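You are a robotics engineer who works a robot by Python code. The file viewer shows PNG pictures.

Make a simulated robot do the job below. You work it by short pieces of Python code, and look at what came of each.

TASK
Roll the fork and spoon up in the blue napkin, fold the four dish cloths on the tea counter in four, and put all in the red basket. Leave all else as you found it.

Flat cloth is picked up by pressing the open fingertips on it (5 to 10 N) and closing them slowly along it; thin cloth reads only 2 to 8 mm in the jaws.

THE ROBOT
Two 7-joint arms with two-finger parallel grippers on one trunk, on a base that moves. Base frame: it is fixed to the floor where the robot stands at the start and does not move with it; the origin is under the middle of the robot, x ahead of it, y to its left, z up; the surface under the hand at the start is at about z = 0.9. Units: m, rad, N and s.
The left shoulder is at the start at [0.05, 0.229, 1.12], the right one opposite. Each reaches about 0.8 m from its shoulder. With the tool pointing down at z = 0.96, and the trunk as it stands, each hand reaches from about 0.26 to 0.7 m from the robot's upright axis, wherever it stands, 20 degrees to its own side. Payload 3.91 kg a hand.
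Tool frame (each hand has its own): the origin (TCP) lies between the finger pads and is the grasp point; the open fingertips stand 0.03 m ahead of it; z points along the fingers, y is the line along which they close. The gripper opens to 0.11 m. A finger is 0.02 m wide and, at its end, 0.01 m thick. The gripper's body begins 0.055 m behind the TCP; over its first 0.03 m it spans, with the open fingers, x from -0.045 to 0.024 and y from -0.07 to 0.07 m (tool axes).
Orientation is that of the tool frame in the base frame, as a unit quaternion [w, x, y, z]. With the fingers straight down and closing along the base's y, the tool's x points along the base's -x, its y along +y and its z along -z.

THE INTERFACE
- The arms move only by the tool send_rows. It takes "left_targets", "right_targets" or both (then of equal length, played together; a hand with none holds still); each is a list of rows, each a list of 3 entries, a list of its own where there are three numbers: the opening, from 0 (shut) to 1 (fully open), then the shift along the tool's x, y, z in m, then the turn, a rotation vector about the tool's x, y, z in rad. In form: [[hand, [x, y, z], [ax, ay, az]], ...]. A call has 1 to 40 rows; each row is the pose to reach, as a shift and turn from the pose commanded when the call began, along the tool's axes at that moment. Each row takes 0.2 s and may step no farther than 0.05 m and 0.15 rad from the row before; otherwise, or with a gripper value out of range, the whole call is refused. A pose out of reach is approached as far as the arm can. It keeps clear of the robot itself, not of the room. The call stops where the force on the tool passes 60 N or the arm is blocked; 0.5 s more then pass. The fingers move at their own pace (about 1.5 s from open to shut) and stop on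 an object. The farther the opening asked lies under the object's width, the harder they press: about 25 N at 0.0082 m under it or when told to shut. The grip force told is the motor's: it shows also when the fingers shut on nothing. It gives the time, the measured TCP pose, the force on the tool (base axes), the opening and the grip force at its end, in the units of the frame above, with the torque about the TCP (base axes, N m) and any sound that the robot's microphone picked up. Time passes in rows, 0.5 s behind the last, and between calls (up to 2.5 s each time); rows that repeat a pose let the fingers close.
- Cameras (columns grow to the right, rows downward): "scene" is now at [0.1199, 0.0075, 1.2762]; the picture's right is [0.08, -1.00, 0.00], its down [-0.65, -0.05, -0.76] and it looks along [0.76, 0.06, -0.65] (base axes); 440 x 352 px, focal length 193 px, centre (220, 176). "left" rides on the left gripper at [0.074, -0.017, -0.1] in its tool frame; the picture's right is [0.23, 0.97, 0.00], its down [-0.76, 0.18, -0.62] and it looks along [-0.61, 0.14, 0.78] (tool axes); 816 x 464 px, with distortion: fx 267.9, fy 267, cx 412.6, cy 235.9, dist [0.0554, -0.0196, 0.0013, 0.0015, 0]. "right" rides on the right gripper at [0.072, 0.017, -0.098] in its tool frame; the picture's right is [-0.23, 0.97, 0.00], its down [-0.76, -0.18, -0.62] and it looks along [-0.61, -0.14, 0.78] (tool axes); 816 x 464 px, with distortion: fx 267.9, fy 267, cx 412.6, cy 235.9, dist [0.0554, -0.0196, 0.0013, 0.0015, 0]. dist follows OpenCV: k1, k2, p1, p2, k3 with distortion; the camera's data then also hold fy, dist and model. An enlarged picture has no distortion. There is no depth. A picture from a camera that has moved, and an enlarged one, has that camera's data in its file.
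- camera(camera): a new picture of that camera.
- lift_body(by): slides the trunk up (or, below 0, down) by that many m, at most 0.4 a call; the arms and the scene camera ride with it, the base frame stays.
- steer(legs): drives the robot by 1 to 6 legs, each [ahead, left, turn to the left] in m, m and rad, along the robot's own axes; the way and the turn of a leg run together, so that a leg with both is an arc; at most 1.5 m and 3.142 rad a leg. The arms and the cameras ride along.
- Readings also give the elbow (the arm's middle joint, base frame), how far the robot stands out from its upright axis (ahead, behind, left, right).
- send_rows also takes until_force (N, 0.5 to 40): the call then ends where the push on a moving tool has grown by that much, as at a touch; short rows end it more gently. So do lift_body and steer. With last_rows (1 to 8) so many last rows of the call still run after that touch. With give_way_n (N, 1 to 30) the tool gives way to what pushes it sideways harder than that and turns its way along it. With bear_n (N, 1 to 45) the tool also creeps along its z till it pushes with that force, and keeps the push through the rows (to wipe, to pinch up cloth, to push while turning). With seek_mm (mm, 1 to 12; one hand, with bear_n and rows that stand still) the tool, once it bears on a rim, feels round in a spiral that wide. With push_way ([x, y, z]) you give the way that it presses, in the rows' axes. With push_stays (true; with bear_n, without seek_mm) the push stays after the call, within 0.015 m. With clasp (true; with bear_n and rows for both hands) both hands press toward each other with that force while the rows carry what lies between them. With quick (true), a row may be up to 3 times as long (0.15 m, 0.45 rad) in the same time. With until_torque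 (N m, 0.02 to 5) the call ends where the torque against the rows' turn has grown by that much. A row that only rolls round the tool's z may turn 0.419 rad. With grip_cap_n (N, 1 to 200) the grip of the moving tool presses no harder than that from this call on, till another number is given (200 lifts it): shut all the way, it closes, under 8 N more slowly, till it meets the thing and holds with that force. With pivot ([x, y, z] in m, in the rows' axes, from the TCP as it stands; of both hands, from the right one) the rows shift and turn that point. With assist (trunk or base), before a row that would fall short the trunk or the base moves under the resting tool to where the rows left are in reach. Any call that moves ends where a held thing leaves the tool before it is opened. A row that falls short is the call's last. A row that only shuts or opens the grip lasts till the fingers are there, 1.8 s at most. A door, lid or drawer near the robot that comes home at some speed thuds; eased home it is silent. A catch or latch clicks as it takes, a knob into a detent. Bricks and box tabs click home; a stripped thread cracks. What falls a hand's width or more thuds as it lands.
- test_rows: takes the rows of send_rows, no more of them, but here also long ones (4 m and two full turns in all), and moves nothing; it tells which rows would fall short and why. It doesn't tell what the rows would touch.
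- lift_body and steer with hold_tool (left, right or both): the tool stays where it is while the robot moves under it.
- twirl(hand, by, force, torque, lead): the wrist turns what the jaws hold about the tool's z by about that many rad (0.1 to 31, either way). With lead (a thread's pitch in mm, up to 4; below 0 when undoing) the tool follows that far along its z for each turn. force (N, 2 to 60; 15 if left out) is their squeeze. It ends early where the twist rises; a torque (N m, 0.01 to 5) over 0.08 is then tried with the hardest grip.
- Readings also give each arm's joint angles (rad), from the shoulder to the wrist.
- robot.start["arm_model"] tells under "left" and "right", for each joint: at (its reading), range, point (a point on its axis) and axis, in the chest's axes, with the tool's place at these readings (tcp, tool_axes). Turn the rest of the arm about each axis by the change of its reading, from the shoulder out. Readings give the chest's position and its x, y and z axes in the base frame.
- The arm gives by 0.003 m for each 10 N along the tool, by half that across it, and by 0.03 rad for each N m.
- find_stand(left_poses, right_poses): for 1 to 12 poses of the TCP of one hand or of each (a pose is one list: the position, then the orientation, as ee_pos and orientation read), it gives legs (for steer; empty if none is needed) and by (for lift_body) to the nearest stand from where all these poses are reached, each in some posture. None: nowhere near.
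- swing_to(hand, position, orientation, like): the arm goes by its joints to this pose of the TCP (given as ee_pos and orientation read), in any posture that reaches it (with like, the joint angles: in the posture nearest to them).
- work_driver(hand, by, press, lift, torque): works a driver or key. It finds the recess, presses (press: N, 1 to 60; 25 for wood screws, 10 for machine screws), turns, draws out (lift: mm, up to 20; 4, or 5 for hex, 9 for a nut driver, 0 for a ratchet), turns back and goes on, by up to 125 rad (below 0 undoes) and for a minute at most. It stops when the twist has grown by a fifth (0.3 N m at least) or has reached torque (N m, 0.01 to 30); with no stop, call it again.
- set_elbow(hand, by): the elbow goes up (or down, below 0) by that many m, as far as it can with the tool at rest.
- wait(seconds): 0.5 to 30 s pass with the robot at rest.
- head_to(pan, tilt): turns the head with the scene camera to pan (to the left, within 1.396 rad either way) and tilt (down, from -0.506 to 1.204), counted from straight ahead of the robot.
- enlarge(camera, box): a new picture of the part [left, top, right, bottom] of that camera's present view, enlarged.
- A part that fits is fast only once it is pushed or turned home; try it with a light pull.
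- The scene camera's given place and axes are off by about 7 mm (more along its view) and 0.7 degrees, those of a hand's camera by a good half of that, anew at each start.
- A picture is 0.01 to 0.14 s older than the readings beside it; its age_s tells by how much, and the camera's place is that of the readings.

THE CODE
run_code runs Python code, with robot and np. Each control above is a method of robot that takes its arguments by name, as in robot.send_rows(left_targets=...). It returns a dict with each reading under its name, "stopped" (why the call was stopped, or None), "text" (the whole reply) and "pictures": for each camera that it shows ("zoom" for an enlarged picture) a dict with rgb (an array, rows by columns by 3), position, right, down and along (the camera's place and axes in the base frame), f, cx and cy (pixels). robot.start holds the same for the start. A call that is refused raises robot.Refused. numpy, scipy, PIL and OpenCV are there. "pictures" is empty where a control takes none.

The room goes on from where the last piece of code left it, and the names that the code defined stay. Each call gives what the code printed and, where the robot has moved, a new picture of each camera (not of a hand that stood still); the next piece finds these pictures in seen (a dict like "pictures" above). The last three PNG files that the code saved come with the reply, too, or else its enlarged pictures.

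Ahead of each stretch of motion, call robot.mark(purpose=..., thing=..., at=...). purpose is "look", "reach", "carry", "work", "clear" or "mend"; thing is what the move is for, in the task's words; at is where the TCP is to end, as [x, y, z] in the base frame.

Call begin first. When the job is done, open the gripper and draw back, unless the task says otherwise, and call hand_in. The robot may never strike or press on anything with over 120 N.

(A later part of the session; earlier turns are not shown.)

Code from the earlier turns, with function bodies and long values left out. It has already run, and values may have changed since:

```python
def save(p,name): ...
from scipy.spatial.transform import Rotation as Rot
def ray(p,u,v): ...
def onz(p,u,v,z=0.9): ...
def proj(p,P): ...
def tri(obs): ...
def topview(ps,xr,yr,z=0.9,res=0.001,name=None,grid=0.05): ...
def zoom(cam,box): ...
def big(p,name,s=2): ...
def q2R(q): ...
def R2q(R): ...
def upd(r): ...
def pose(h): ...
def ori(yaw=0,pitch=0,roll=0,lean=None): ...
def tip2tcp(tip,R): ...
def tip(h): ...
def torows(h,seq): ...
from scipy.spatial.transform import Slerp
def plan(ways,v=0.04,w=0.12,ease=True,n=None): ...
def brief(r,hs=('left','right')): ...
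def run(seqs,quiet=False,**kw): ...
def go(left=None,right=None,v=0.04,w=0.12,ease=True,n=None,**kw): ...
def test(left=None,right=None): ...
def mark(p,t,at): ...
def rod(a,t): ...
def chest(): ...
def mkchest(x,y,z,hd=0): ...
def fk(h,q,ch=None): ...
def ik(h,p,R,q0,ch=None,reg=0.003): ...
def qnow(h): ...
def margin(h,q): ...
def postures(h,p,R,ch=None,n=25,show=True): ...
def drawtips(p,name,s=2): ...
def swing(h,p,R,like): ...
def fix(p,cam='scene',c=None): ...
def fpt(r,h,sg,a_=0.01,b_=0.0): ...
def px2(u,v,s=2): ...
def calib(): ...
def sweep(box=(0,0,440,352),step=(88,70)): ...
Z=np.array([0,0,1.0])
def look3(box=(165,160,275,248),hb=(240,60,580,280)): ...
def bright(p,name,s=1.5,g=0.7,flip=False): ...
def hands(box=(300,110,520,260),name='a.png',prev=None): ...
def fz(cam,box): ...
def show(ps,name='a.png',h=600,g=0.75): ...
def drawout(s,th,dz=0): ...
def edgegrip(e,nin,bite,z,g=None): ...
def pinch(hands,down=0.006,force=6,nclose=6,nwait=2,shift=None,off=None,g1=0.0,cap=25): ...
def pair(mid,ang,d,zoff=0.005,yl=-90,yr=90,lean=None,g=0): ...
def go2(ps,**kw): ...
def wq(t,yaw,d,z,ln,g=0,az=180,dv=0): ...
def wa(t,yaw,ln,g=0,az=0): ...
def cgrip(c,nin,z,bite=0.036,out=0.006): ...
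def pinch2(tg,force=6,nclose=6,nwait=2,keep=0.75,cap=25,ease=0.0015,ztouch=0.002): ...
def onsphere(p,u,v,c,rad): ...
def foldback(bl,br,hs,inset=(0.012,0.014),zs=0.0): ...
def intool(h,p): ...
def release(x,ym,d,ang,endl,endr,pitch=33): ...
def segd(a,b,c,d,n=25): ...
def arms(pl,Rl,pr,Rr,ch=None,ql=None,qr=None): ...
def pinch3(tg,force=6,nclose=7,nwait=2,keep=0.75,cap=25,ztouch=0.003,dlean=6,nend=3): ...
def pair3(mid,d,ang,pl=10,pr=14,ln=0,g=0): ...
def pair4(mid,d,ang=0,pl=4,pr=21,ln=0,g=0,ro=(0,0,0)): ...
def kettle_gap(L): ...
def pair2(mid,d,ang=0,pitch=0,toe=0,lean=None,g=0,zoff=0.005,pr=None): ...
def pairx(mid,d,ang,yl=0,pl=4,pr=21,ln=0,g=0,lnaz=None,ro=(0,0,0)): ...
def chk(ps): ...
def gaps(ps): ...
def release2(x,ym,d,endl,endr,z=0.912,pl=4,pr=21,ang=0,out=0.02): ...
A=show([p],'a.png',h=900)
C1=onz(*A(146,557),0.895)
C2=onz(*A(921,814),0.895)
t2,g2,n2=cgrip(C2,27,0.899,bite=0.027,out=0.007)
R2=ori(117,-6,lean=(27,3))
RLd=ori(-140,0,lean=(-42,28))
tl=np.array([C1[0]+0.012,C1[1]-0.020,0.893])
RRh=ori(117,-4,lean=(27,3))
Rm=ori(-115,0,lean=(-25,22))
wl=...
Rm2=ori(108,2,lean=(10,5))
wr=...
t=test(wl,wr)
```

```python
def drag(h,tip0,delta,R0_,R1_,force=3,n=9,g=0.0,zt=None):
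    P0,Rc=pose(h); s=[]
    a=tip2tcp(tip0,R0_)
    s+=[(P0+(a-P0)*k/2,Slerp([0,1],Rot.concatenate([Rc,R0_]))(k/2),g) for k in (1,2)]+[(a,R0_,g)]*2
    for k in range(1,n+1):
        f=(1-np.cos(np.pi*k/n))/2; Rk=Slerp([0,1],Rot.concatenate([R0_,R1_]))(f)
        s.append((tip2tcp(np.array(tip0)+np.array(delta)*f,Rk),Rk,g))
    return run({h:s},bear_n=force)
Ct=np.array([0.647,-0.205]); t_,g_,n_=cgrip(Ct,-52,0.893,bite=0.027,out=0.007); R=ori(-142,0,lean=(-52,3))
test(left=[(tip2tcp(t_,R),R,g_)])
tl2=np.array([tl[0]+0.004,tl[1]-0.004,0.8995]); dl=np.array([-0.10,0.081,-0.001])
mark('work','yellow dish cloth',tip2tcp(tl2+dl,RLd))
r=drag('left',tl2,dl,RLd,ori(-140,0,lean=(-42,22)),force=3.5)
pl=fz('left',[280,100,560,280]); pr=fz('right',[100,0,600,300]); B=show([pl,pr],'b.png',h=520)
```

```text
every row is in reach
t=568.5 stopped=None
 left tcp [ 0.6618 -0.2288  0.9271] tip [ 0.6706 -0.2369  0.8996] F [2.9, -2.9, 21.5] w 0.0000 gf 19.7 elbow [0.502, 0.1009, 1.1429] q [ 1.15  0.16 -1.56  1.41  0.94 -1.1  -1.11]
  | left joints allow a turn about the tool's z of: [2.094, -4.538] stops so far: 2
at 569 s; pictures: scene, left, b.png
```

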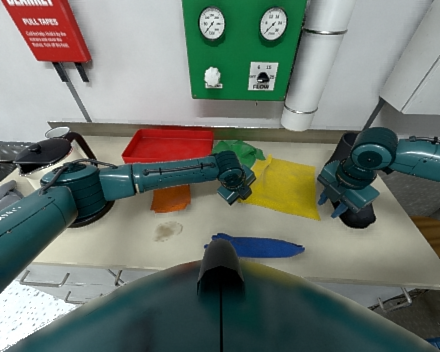

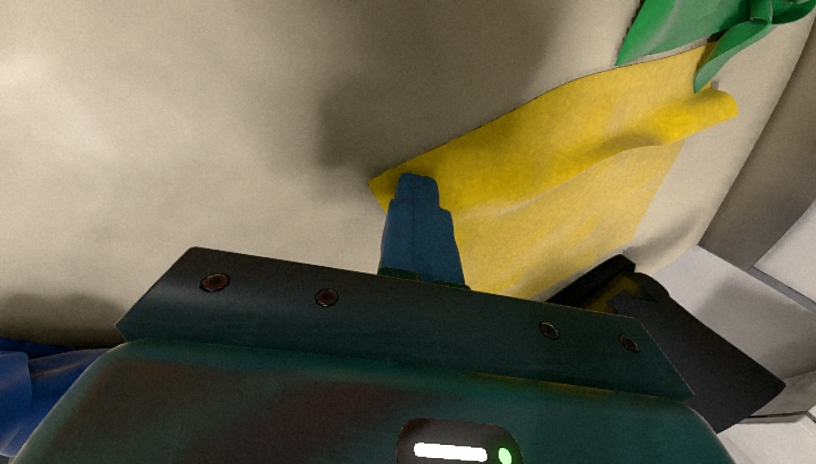

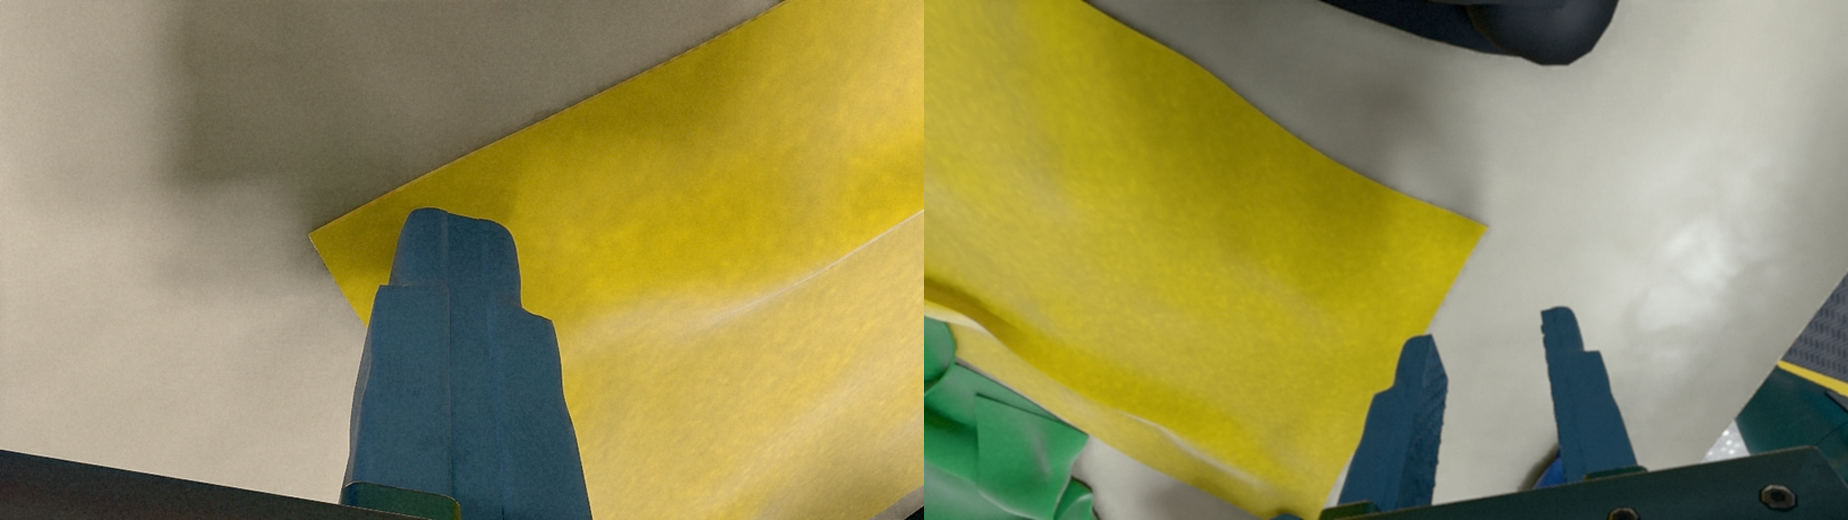

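```python
c1=onz(*B(309,235),0.894); e1=onz(*B(600,92),0.894); e2=onz(*B(362,322),0.894)
c2=onz(*B(1487,228),0.900); f1=onz(*B(1330,160),0.900); f2=onz(*B(1432,330),0.900)
an=lambda a,b: round(float(np.degrees(np.arctan2(*(b-a)[[1,0]]))),1)
print(c1,an(c1,e1),an(c1,e2)); print(c2,an(c2,f1),an(c2,f2), np.linalg.norm(c1-c2))
p=fz('scene',[225,135,335,230]); A=show([p],'a.png',h=800)
```

```text
[ 0.6555181  -0.21652592  0.894     ] -20.5 -105.6
[ 0.58224851 -0.46052503  0.9       ] -7.5 74.7 0.25483328212498596
at 569 s; pictures: a.png
```

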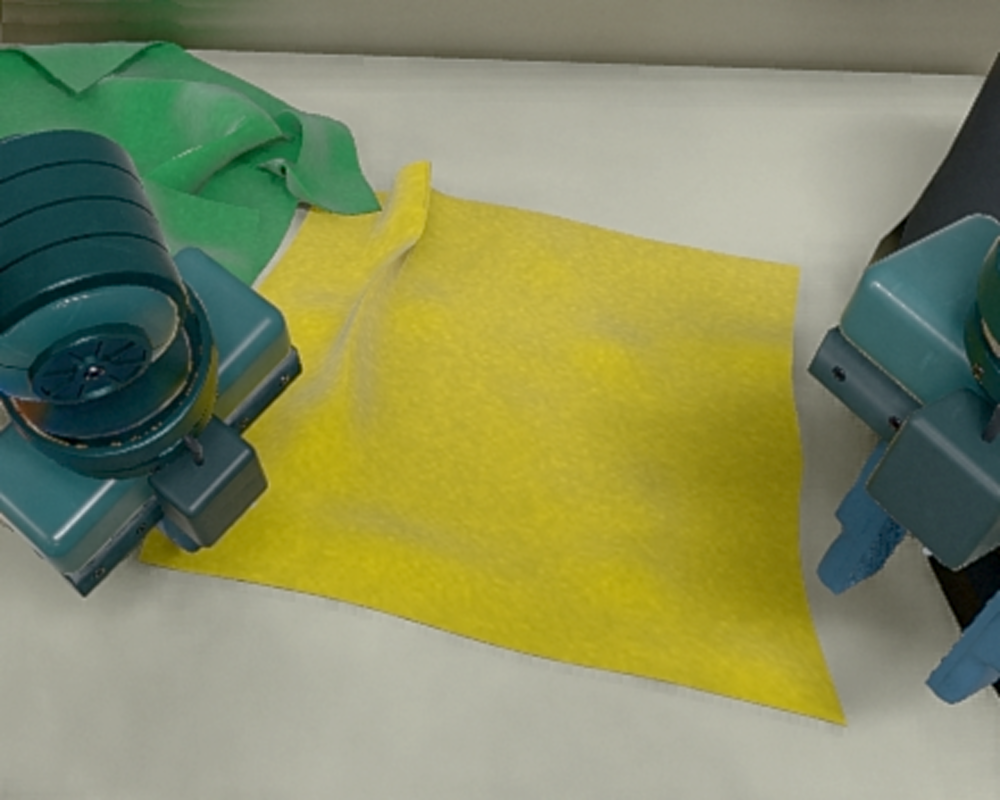

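```python
tL,gL,nL=cgrip(c1,-60,0.893,bite=0.027,out=0.007); RL=ori(-150,0,lean=(-60,3))
tR,gR,nR=cgrip(c2,34,0.899,bite=0.027,out=0.007); RR=ori(124,-2,lean=(34,3))
Rc=pose('left')[1]; t0=tip('left')
wl=[(tip2tcp(t0+0.014*Z,Rc),Rc,0.05),(tip2tcp(tL+0.02*Z,RL),RL,gL),(tip2tcp(tL+0.012*Z,RL),RL,gL)]
wr=[(tip2tcp(tR+[-0.008,0.004,0.06],RR),RR,gR),(tip2tcp(tR+0.025*Z,RR),RR,gR),(tip2tcp(tR+0.012*Z,RR),RR,gR)]
t=test(wl,wr)
if 'every row' in t['text']:
    mark('reach','yellow dish cloth',wl[-1][0])
    r=go(wl,wr,v=[0.02,0.025,0.012])
    pl=fz('left',[300,110,520,260]); pr=fz('right',[300,110,520,260]); B=show([pl,pr],'b.png',h=520)
```

```text
every row is in reach
t=570.3 stopped=None
 left tcp [ 0.6577 -0.221   0.9274] tip [ 0.658  -0.2217  0.8974] F [-0.1, -1.0, 9.9] w 0.0340 gf 0.0 elbow [0.5103, 0.042, 1.165] q [ 1.23 -0.03 -1.56  1.07  1.26 -1.4  -1.5 ]
 right tcp [ 0.5887 -0.4546  0.9405] tip [ 0.5905 -0.4545  0.9106] F [0.5, 0.6, 1.1] w 0.0343 gf 0.0 elbow [0.3698, -0.6529, 1.2179] q [ 1.26  1.1  -1.64  1.88  1.27 -1.25 -1.31]
  | left joints allow a turn about the tool's z of: [1.396, -4.887] right joints allow a turn about the tool's z of: [4.363, -1.571] stops so far: 2
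at 570 s; pictures: scene, right, left, b.png
```

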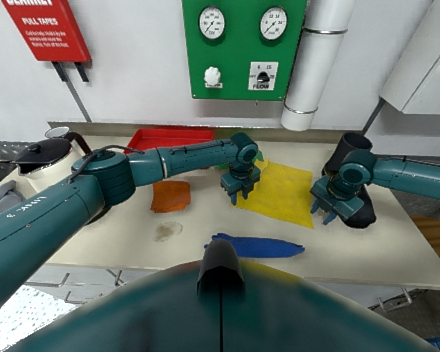

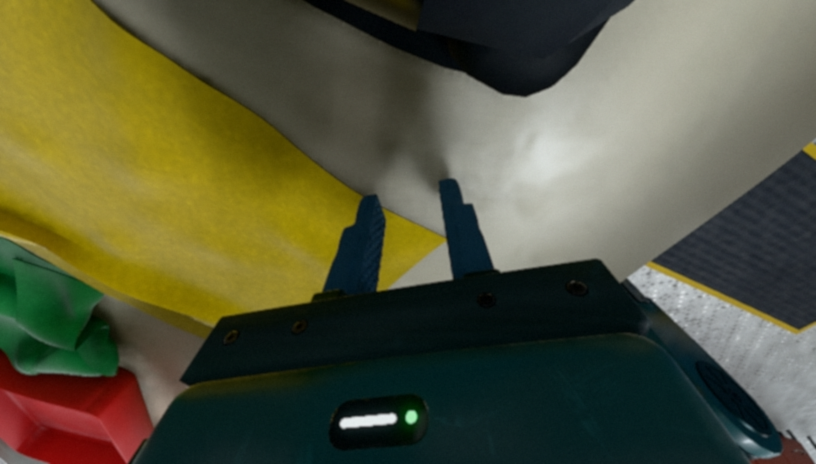

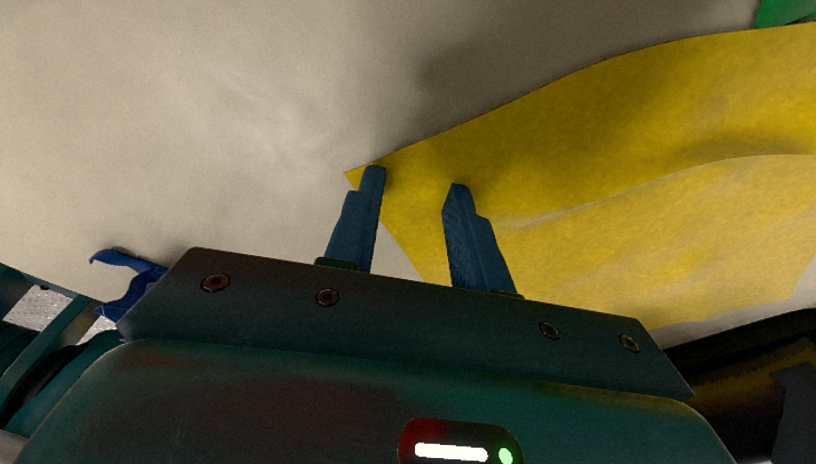

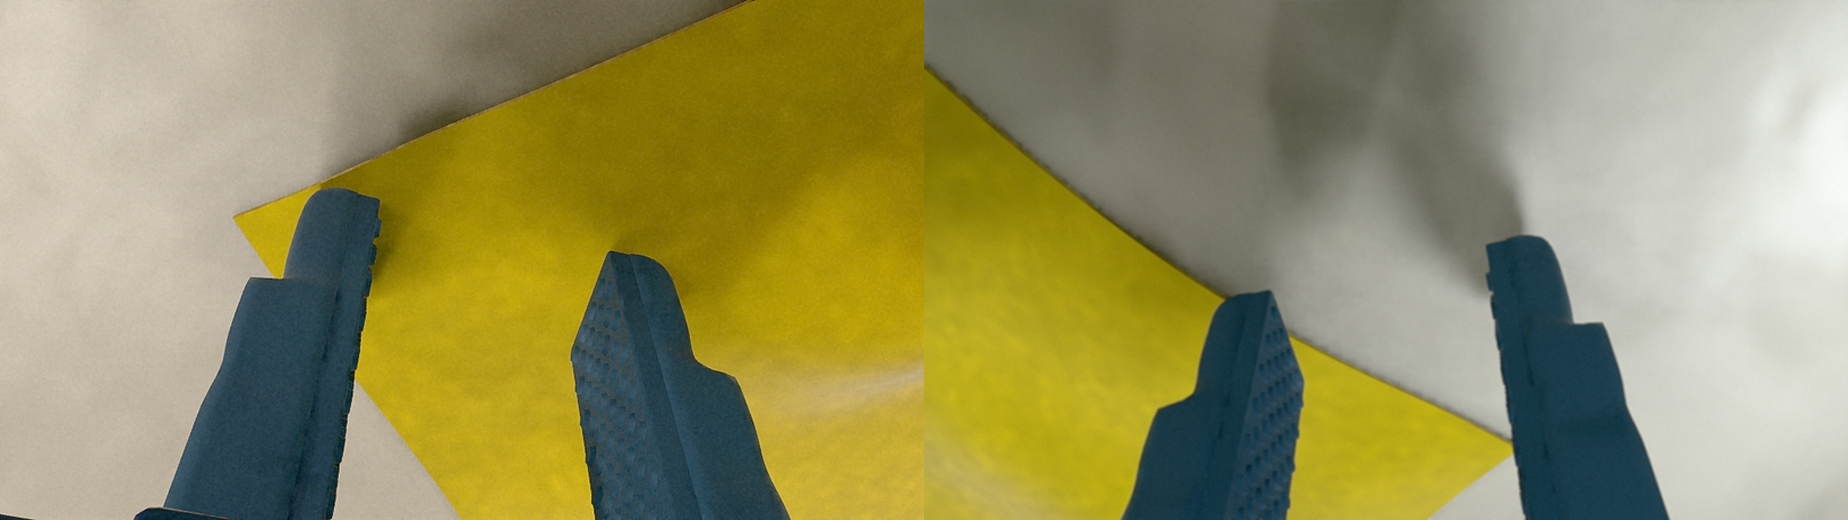

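```python
c1=onz(*B(234,217),0.896); e1=onz(*B(600,65),0.896); e2=onz(*B(440,492),0.896)
c2=onz(*B(1516,446),0.900); f1=onz(*B(1150,250),0.900); f2=onz(*B(1435,515),0.900)
print(c1,an(c1,e1),an(c1,e2)); print(c2,an(c2,f1),an(c2,f2), np.linalg.norm(c1-c2))
tL,gL,nL=cgrip(c1,-62,0.895,bite=0.027,out=0.007); RL=ori(-152,0,lean=(-62,3))
tR,gR,nR=cgrip(c2,32,0.899,bite=0.027,out=0.007); RR=ori(122,-2,lean=(32,3))
Rc=pose('left')[1]; t0=tip('left')
wl=[(tip2tcp(t0+0.014*Z,Rc),Rc,gL),(tip2tcp(tL+0.015*Z,RL),RL,gL)]
wr=[(tip2tcp(tR+0.012*Z,RR),RR,gR)]*2
mark('reach','yellow dish cloth',wl[-1][0])
r=go(wl,wr,v=[0.008,0.012])
pl=fz('left',[300,110,520,260]); pr=fz('right',[300,110,520,260]); B=show([pl,pr],'b.png',h=520)
print(tL,tR)
```

```text
[ 0.64010483 -0.18833369  0.896     ] -24.5 -109.4
[ 0.55837506 -0.43355     0.9       ] -10.5 71.1 0.2585087918820066
t=572.3 stopped=None
 left tcp [ 0.6444 -0.1959  0.9355] tip [ 0.6451 -0.1973  0.9055] F [0.0, -0.4, 0.2] w 0.0340 gf 0.0 elbow [0.5119, 0.082, 1.1641] q [ 1.23  0.1  -1.55  1.27  1.24 -1.41 -1.46]
 right tcp [ 0.5655 -0.4283  0.941 ] tip [ 0.5672 -0.4284  0.9111] F [0.4, 0.4, 1.1] w 0.0343 gf 0.1 elbow [0.372, -0.652, 1.2139] q [ 1.24  1.09 -1.64  2.    1.22 -1.27 -1.17]
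  | left joints allow a turn about the tool's z of: [1.571, -5.061] right joints allow a turn about the tool's z of: [4.189, -1.745] stops so far: 2
[ 0.64479955 -0.19716316  0.895     ] [ 0.56685554 -0.42825081  0.899     ]
at 572 s; pictures: scene, right, left, b.png
```

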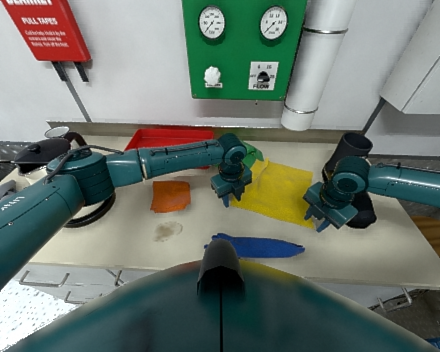

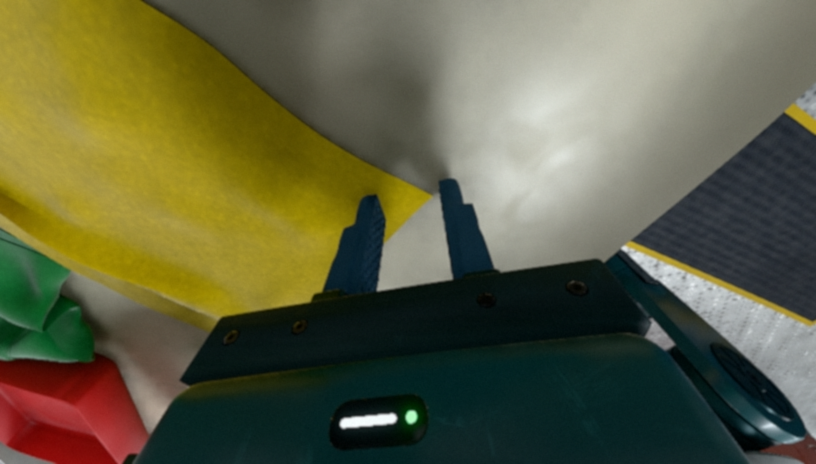

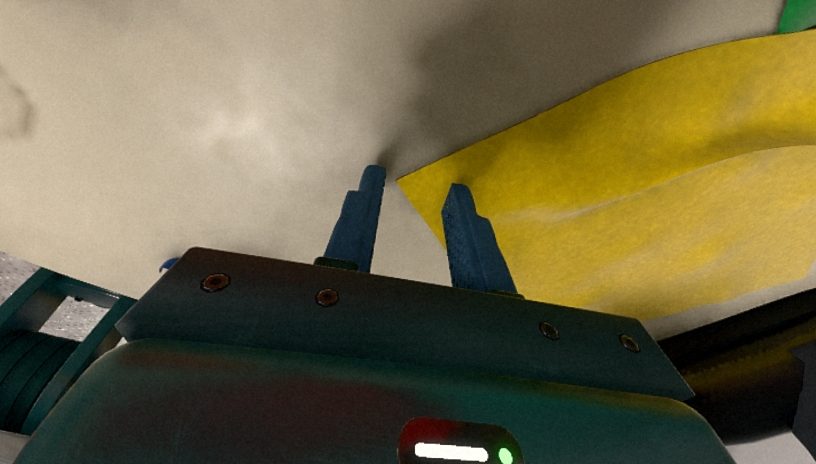

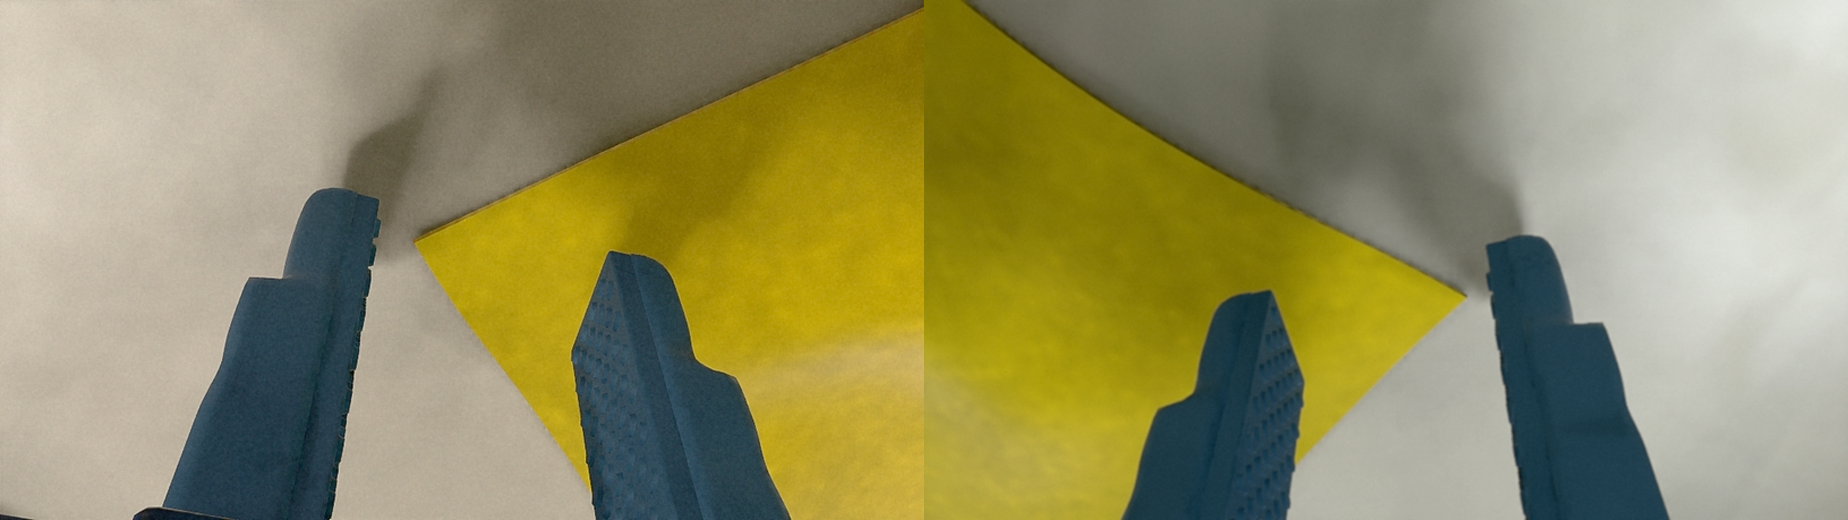

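```python
mark('reach','yellow dish cloth',tip2tcp(tL,RL))
r=pinch3({'left':(tL,RL,nL),'right':(tR,RR,nR)},nclose=6,keep=0.55,dlean=1,ztouch=0.002)
hands(name='b.png');
```

```text
t=575.0 stopped=None
 left tcp [ 0.648  -0.2042  0.9263] tip [ 0.649  -0.2061  0.8964] F [-0.8, 0.1, 6.2] w 0.0015 gf 24.8 elbow [0.5098, 0.0741, 1.1589] q [ 1.21  0.07 -1.55  1.23  1.23 -1.38 -1.48]
 right tcp [ 0.5728 -0.4229  0.9316] tip [ 0.5753 -0.4226  0.9017] F [0.1, 0.7, 5.1] w 0.0018 gf 24.7 elbow [0.3759, -0.6482, 1.209] q [ 1.22  1.06 -1.64  1.96  1.2  -1.24 -1.16]
  | left joints allow a turn about the tool's z of: [1.571, -5.061] right joints allow a turn about the tool's z of: [4.189, -1.92] stops so far: 2
at 575 s; pictures: scene, right, left, b.png
```

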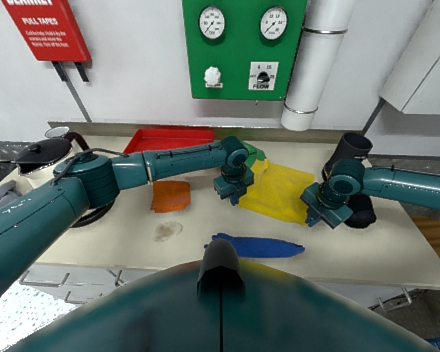

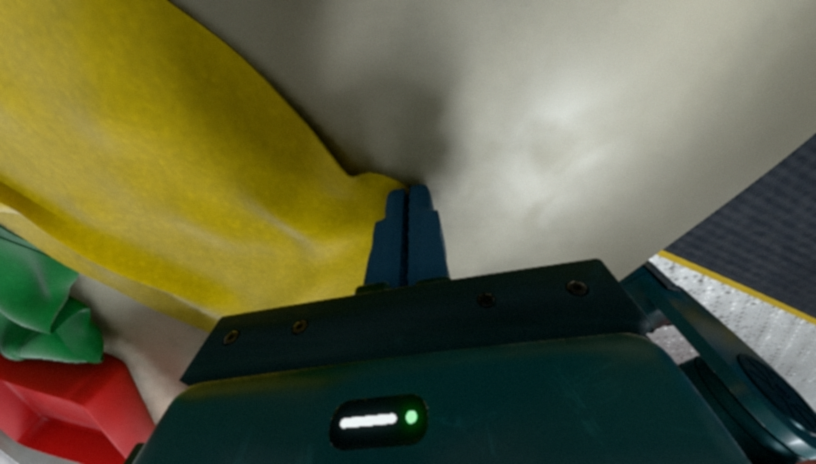

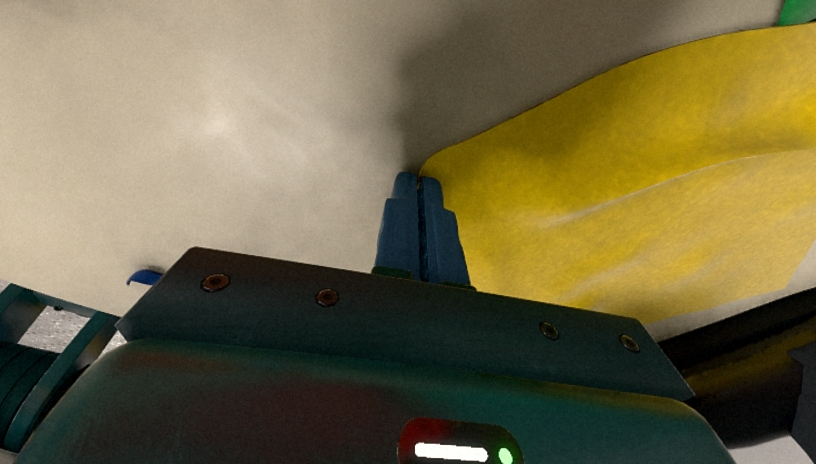

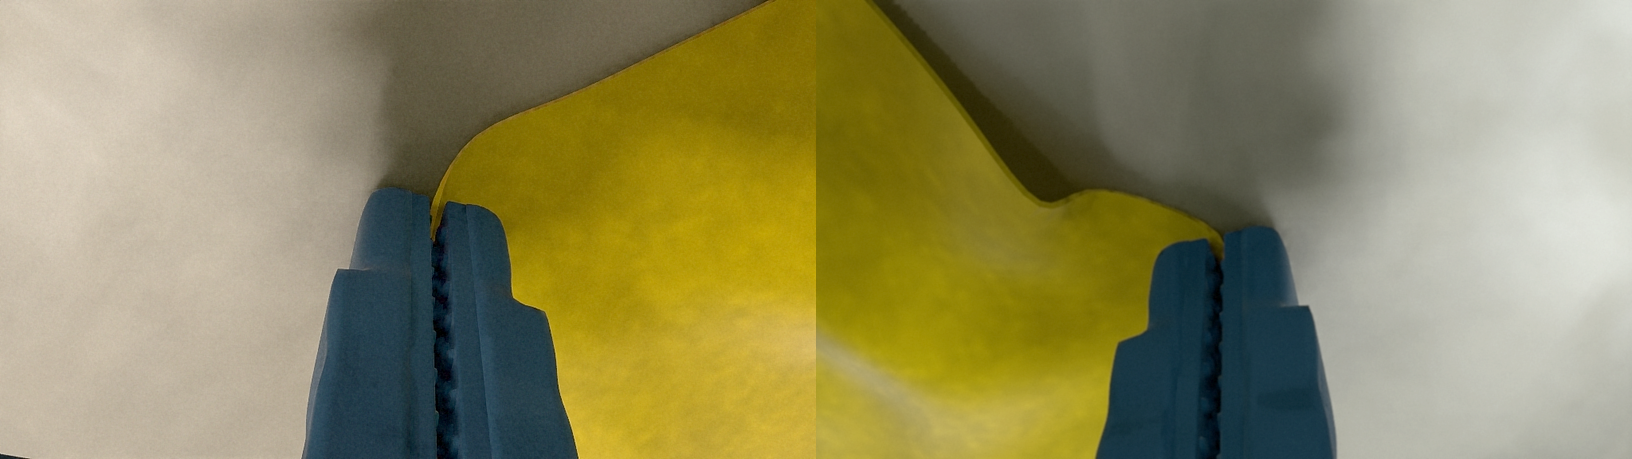

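```python
LIN=False; ym=-0.215
tl_,tr_=tip('left'),tip('right'); m0=(tl_+tr_)/2; print(m0,np.linalg.norm(tl_-tr_))
def pr2(mid,d,ang,pitch,toe,lean=None): return pair2(mid,d,ang=ang,pitch=pitch,toe=toe,lean=lean)
path=[pr2((m0[0],m0[1],0.925),0.226,-18.5,4,42),pr2((0.625,-0.295,1.0),0.224,-13,14,28),pr2((0.615,-0.25,1.11),0.226,-6,27,10),pr2((0.575,ym,1.17),0.229,0,33,0)]
print(gaps(path)); t=test([p[0] for p in path],[p[1] for p in path])
if 'every row' in t['text']:
    mark('work','yellow dish cloth',path[-1][0][0])
    r=go2(path,v=[0.015,0.03,0.035,0.03],grip_cap_n=25)
    p=fz('scene',[160,110,340,260]); A=show([p],'c.png',h=700)
    hands(box=(200,20,620,260),name='b.png');
```

```text
[ 0.6121157  -0.31433493  0.89904011] 0.2287020706203739
[(np.float64(0.243), np.float64(0.201), np.float64(0.0)), (np.float64(0.294), np.float64(0.175), np.float64(0.0)), (np.float64(0.374), np.float64(0.148), np.float64(0.0)), (np.float64(0.409), np.float64(0.171), np.float64(0.0))]
every row is in reach
t=578.3 stopped=None
 left tcp [ 0.5741 -0.0851  1.1935] tip [ 0.5742 -0.1013  1.1683] F [-0.1, -0.3, -0.2] w 0.0013 gf 25.1 elbow [0.46, 0.2601, 1.2151] q [ 1.31  0.7  -0.96  1.98  1.74 -1.51 -0.32]
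 right tcp [ 0.5756 -0.3458  1.1974] tip [ 0.5756 -0.3295  1.1722] F [-1.5, 0.0, 0.2] w 0.0016 gf 24.9 elbow [0.375, -0.6559, 1.269] q [ 1.53  1.11 -1.23  1.96  2.04 -1.41 -0.68]
  | left joints allow a turn about the tool's z of: [2.618, -3.316] right joints allow a turn about the tool's z of: [3.84, -2.269] stops so far: 2
at 579 s; pictures: scene, right, left, c.png, b.png
```

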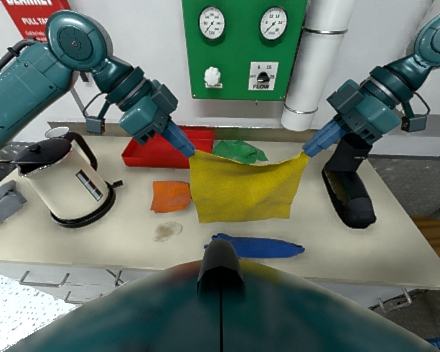

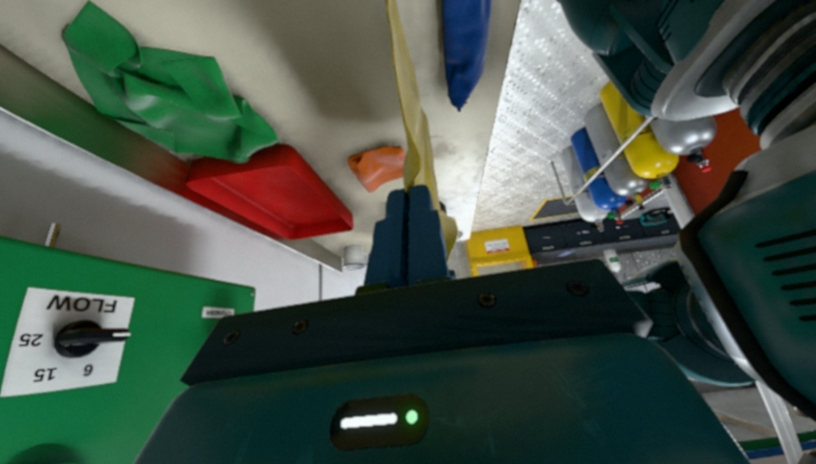

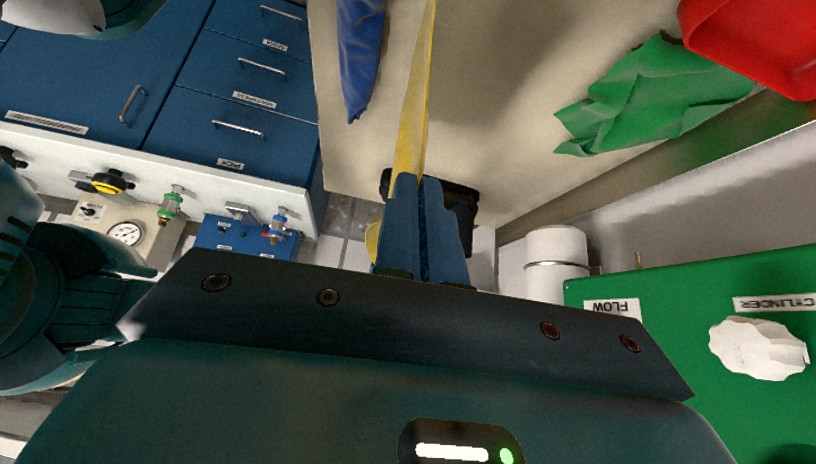

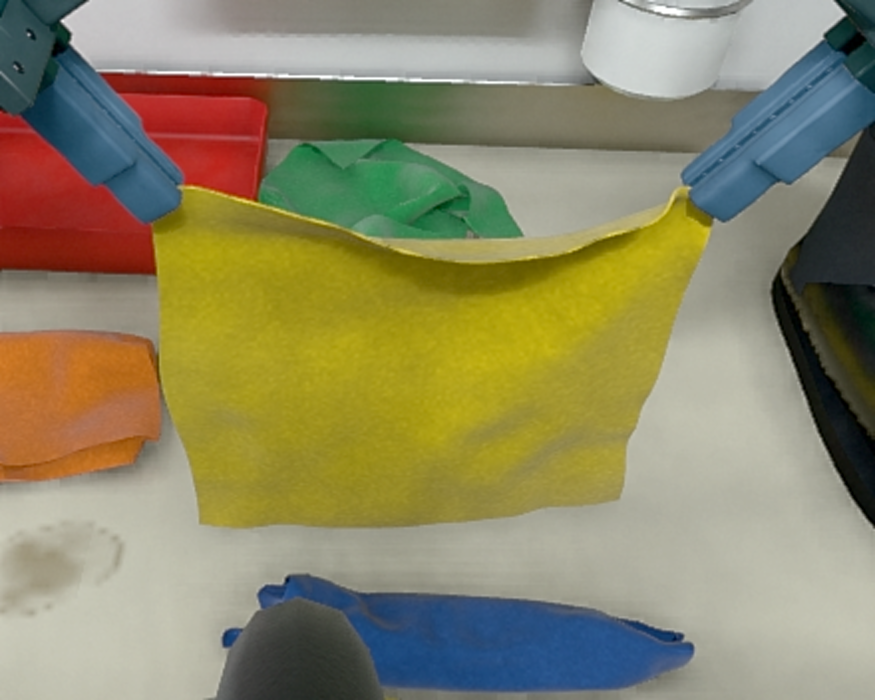

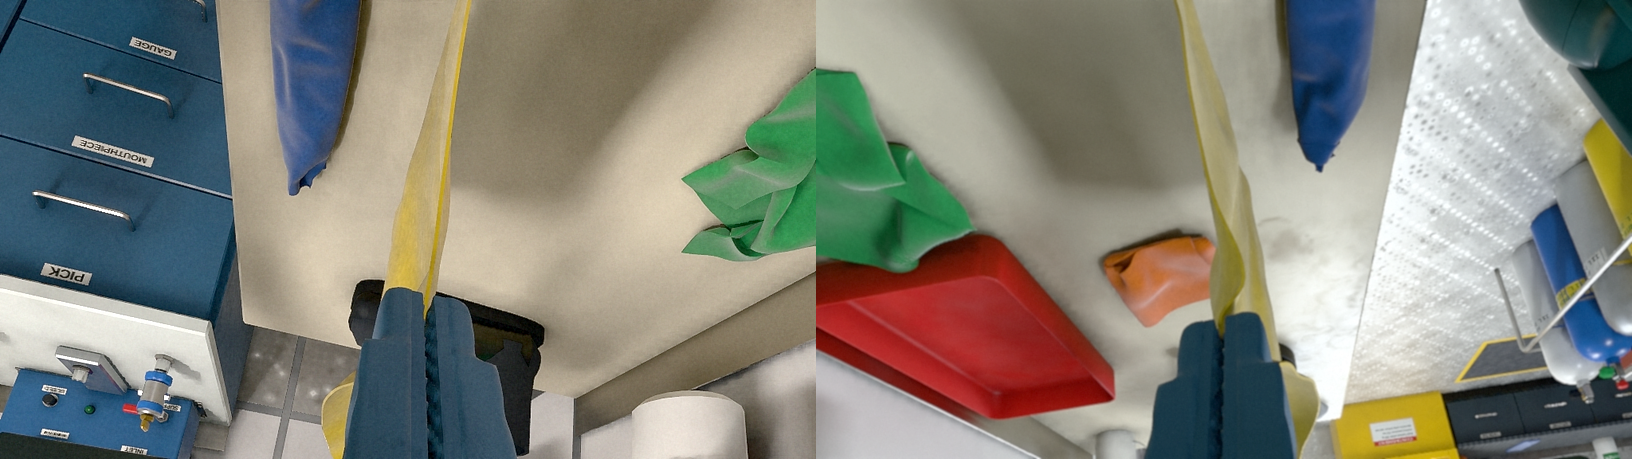

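```python
d=0.237
wp=[(0.567,1.152,0),(0.603,1.12,0),(0.653,1.077,5),(0.703,1.03,11),(0.746,0.984,18),(0.748,0.966,22),(0.695,0.964,25),(0.64,0.953,27)]
path=[pair2((x,ym,z),d,pitch=34,lean=(0,l)) for x,z,l in wp]
print(gaps(path)); t=test([p[0] for p in path],[p[1] for p in path])
if 'every row' in t['text']:
    mark('work','yellow dish cloth',path[-1][0][0])
    r=go2(path,v=0.025)
    p=fz('scene',[170,130,330,250]); A=show([p],'c.png',h=750)
    hands(box=(150,40,670,300),name='b.png');
```

```text
[(np.float64(0.422), np.float64(0.167), np.float64(0.0)), (np.float64(0.422), np.float64(0.154), np.float64(0.0)), (np.float64(0.422), np.float64(0.138), np.float64(0.0)), (np.float64(0.422), np.float64(0.121), np.float64(0.0)), (np.float64(0.422), np.float64(0.109), np.float64(0.0)), (np.float64(0.422), np.float64(0.108), np.float64(0.0)), (np.float64(0.422), np.float64(0.123), np.float64(0.0)), (np.float64(0.422), np.float64(0.148), np.float64(0.0))]
every row is in reach
t=585.3 stopped=None
 left tcp [ 0.6285 -0.0792  0.9749] tip [ 0.6397 -0.0961  0.9528] F [0.2, -1.2, 0.0] w 0.0013 gf 24.9 elbow [0.3919, 0.278, 1.1149] q [ 0.81  0.79 -1.16  1.95  0.98 -0.87 -0.66]
 right tcp [ 0.6283 -0.3497  0.9801] tip [ 0.6396 -0.333   0.9579] F [-0.9, 2.2, 0.8] w 0.0016 gf 25.4 elbow [0.3491, -0.6599, 1.198] q [ 1.05  1.14 -1.45  1.95  1.39 -0.6  -0.97]
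  | left joints allow a turn about the tool's z of: [4.014, -4.363] right joints allow a turn about the tool's z of: [4.014, -1.92] stops so far: 2
at 586 s; pictures: scene, right, left, c.png, b.png
```

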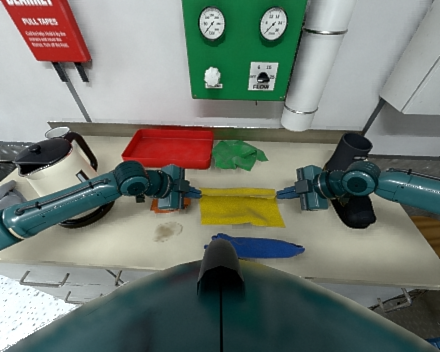

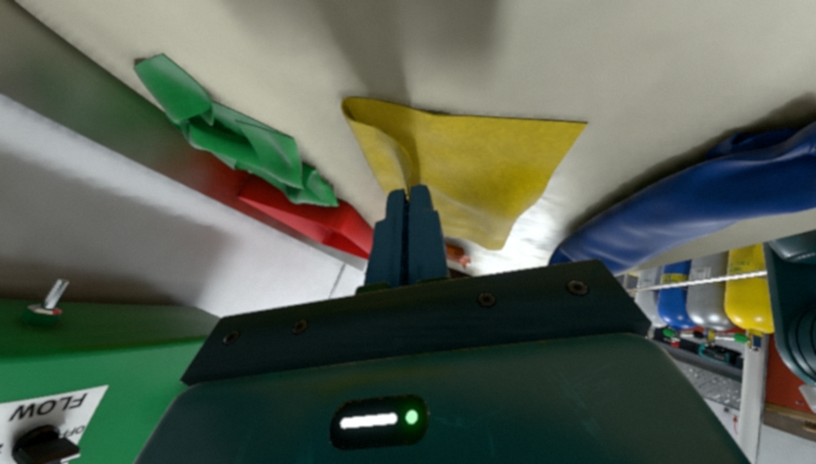

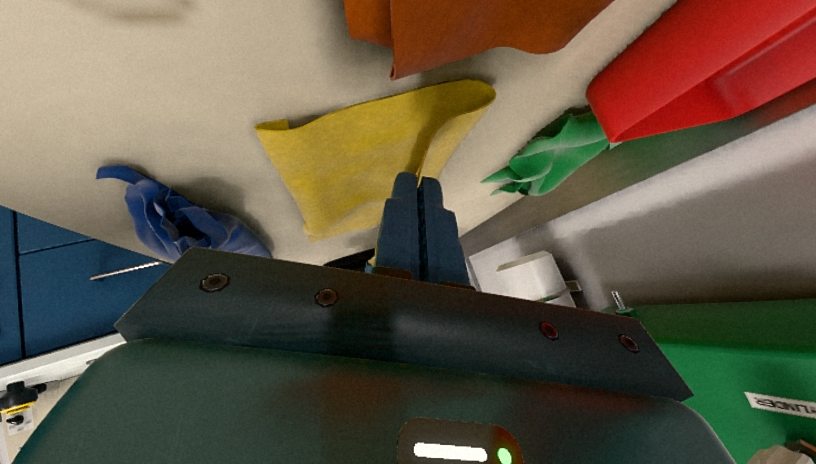

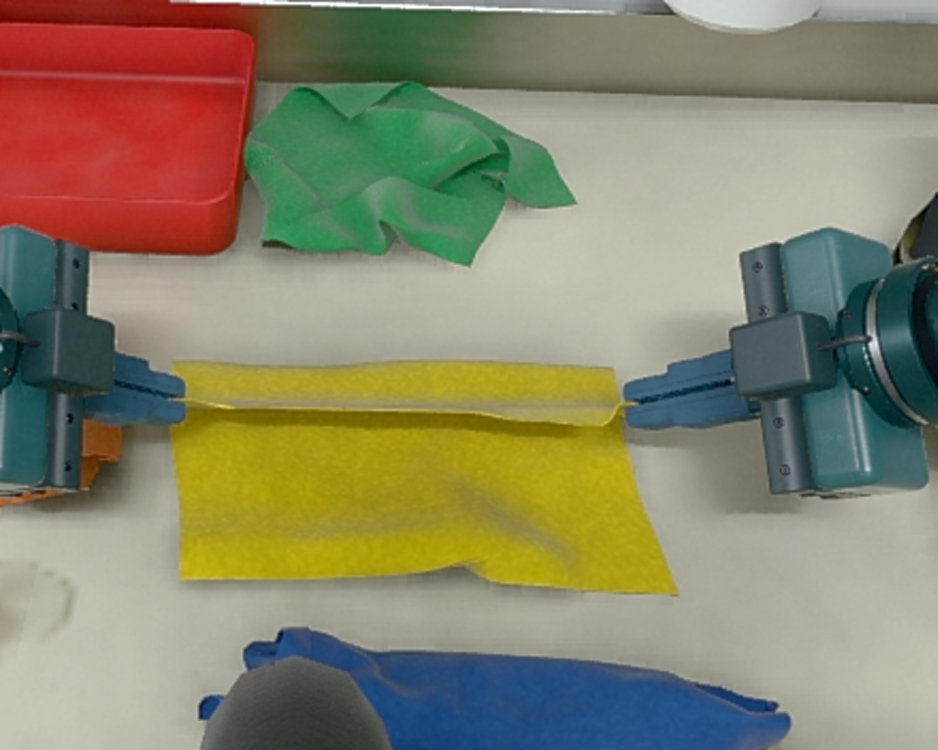

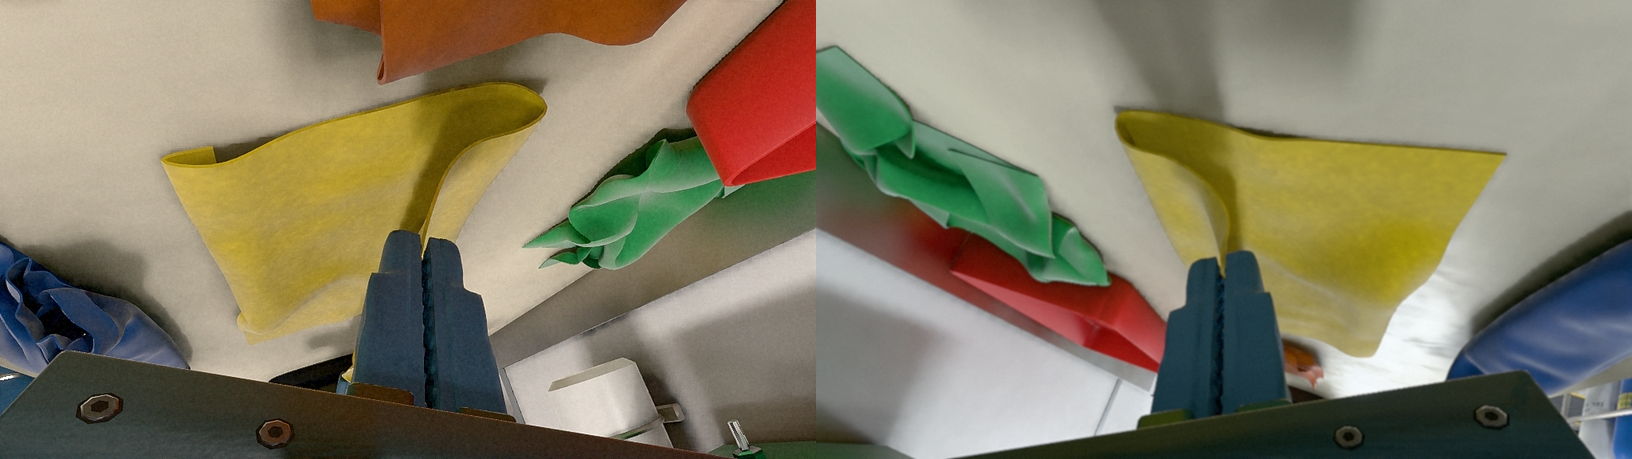

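```python
d=0.236
wp=[(0.635,1.03,16),(0.59,1.135,4),(0.545,1.182,0)]
path=[pair2((x,ym,z),d,pitch=34,lean=(0,l)) for x,z,l in wp]
mark('mend','yellow dish cloth',path[-1][0][0])
r=go2(path,v=0.03)
p=fz('scene',[160,110,340,260]); A=show([p],'c.png',h=700)
hands(box=(200,0,620,240),name='b.png');
```

```text
t=588.0 stopped=None
 left tcp [ 0.5442 -0.0814  1.2067] tip [ 0.5445 -0.098   1.1817] F [-0.1, -0.6, 0.1] w 0.0013 gf 25.0 elbow [0.4519, 0.2699, 1.218] q [ 1.31  0.75 -0.91  2.09  1.78 -1.51 -0.24]
 right tcp [ 0.545  -0.3515  1.2127] tip [ 0.5452 -0.3346  1.1879] F [-2.0, 0.1, 0.0] w 0.0016 gf 24.9 elbow [0.352, -0.6668, 1.272] q [ 1.53  1.19 -1.18  2.06  2.09 -1.41 -0.64]
  | left joints allow a turn about the tool's z of: [2.793, -3.316] right joints allow a turn about the tool's z of: [3.665, -2.443] stops so far: 2
at 589 s; pictures: scene, right, left, c.png, b.png
```

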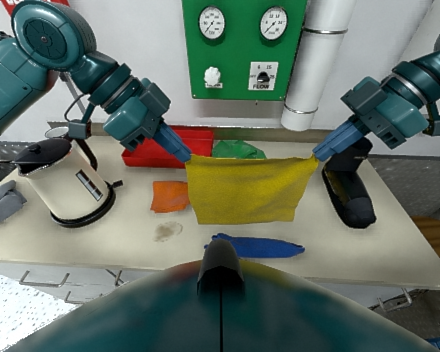

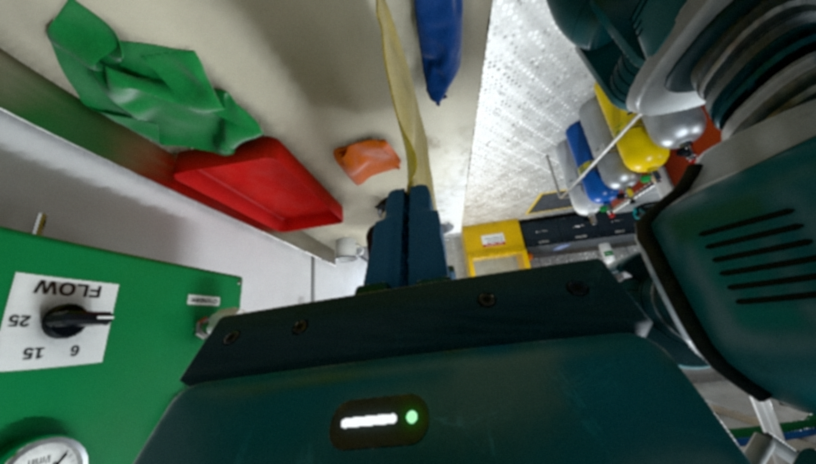

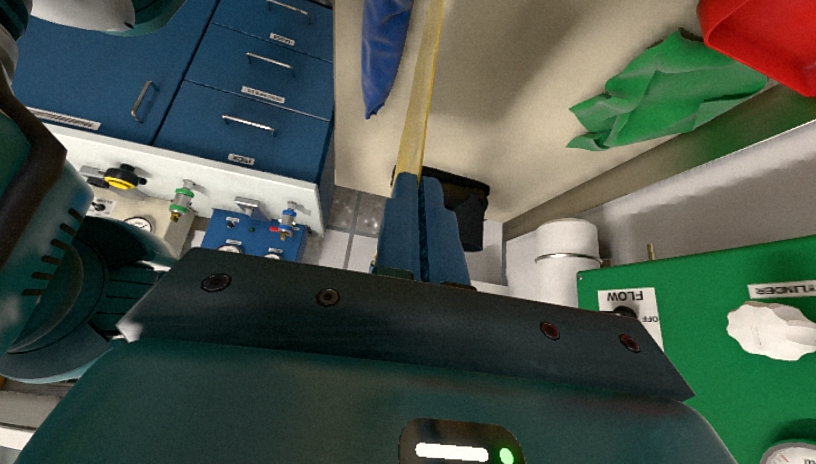

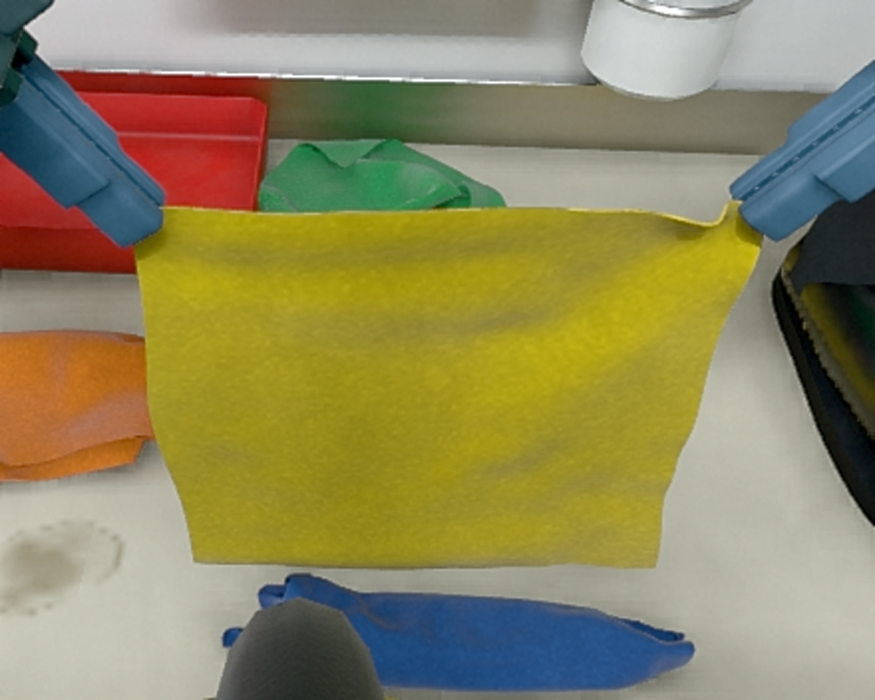

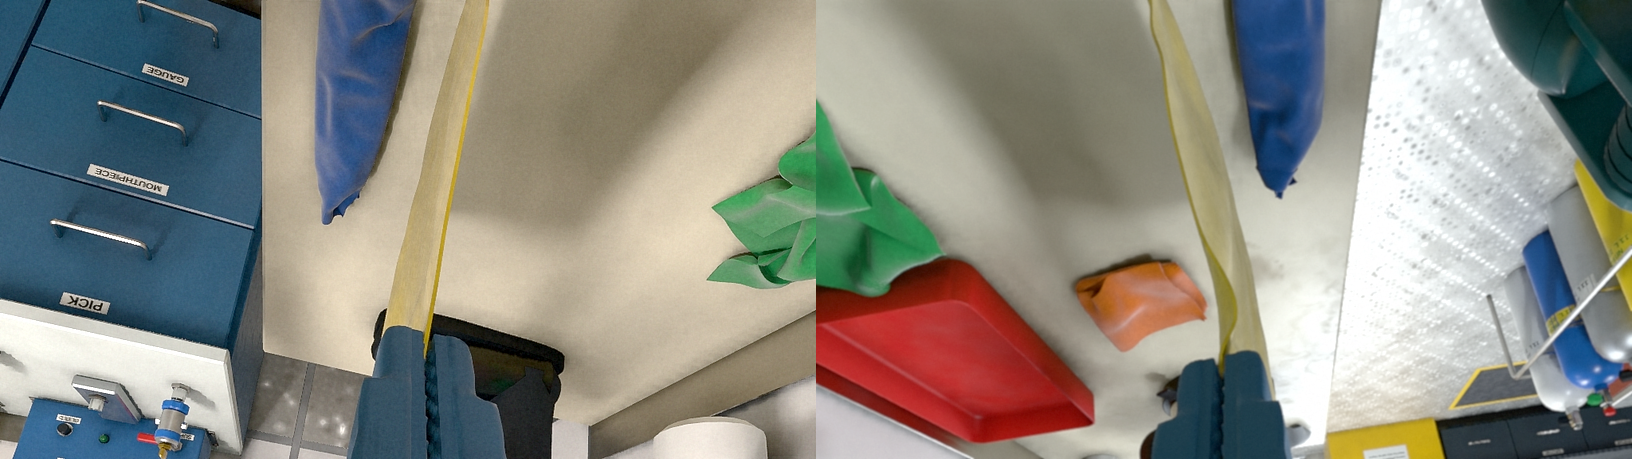

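```python
d=0.237
wp=[(0.553,1.157,0),(0.612,1.131,2),(0.672,1.083,8),(0.718,1.032,13),(0.755,0.985,19),(0.757,0.967,22),(0.705,0.964,25),(0.65,0.953,27)]
path=[pair2((x,ym,z),d,pitch=34,lean=(0,l)) for x,z,l in wp]
mark('work','yellow dish cloth',path[-1][0][0])
r=go2(path,v=[0.02,0.03,0.028,0.025,0.025,0.025,0.025,0.025])
p=fz('scene',[170,130,330,250]); A=show([p],'c.png',h=750)
hands(box=(150,40,670,300),name='b.png');
```

```text
t=592.9 stopped=None
 left tcp [ 0.6373 -0.0806  0.9747] tip [ 0.6485 -0.0974  0.9525] F [0.2, -0.6, 0.1] w 0.0013 gf 24.7 elbow [0.3941, 0.272, 1.109] q [ 0.79  0.76 -1.12  1.92  1.   -0.89 -0.69]
 right tcp [ 0.6371 -0.35    0.9791] tip [ 0.6482 -0.3332  0.9568] F [-1.1, 1.4, 0.6] w 0.0016 gf 24.7 elbow [0.354, -0.6561, 1.1912] q [ 1.02  1.11 -1.4   1.91  1.42 -0.63 -1.01]
  | left joints allow a turn about the tool's z of: [4.189, -4.363] right joints allow a turn about the tool's z of: [4.014, -1.92] stops so far: 2
at 593 s; pictures: scene, right, left, c.png, b.png
```

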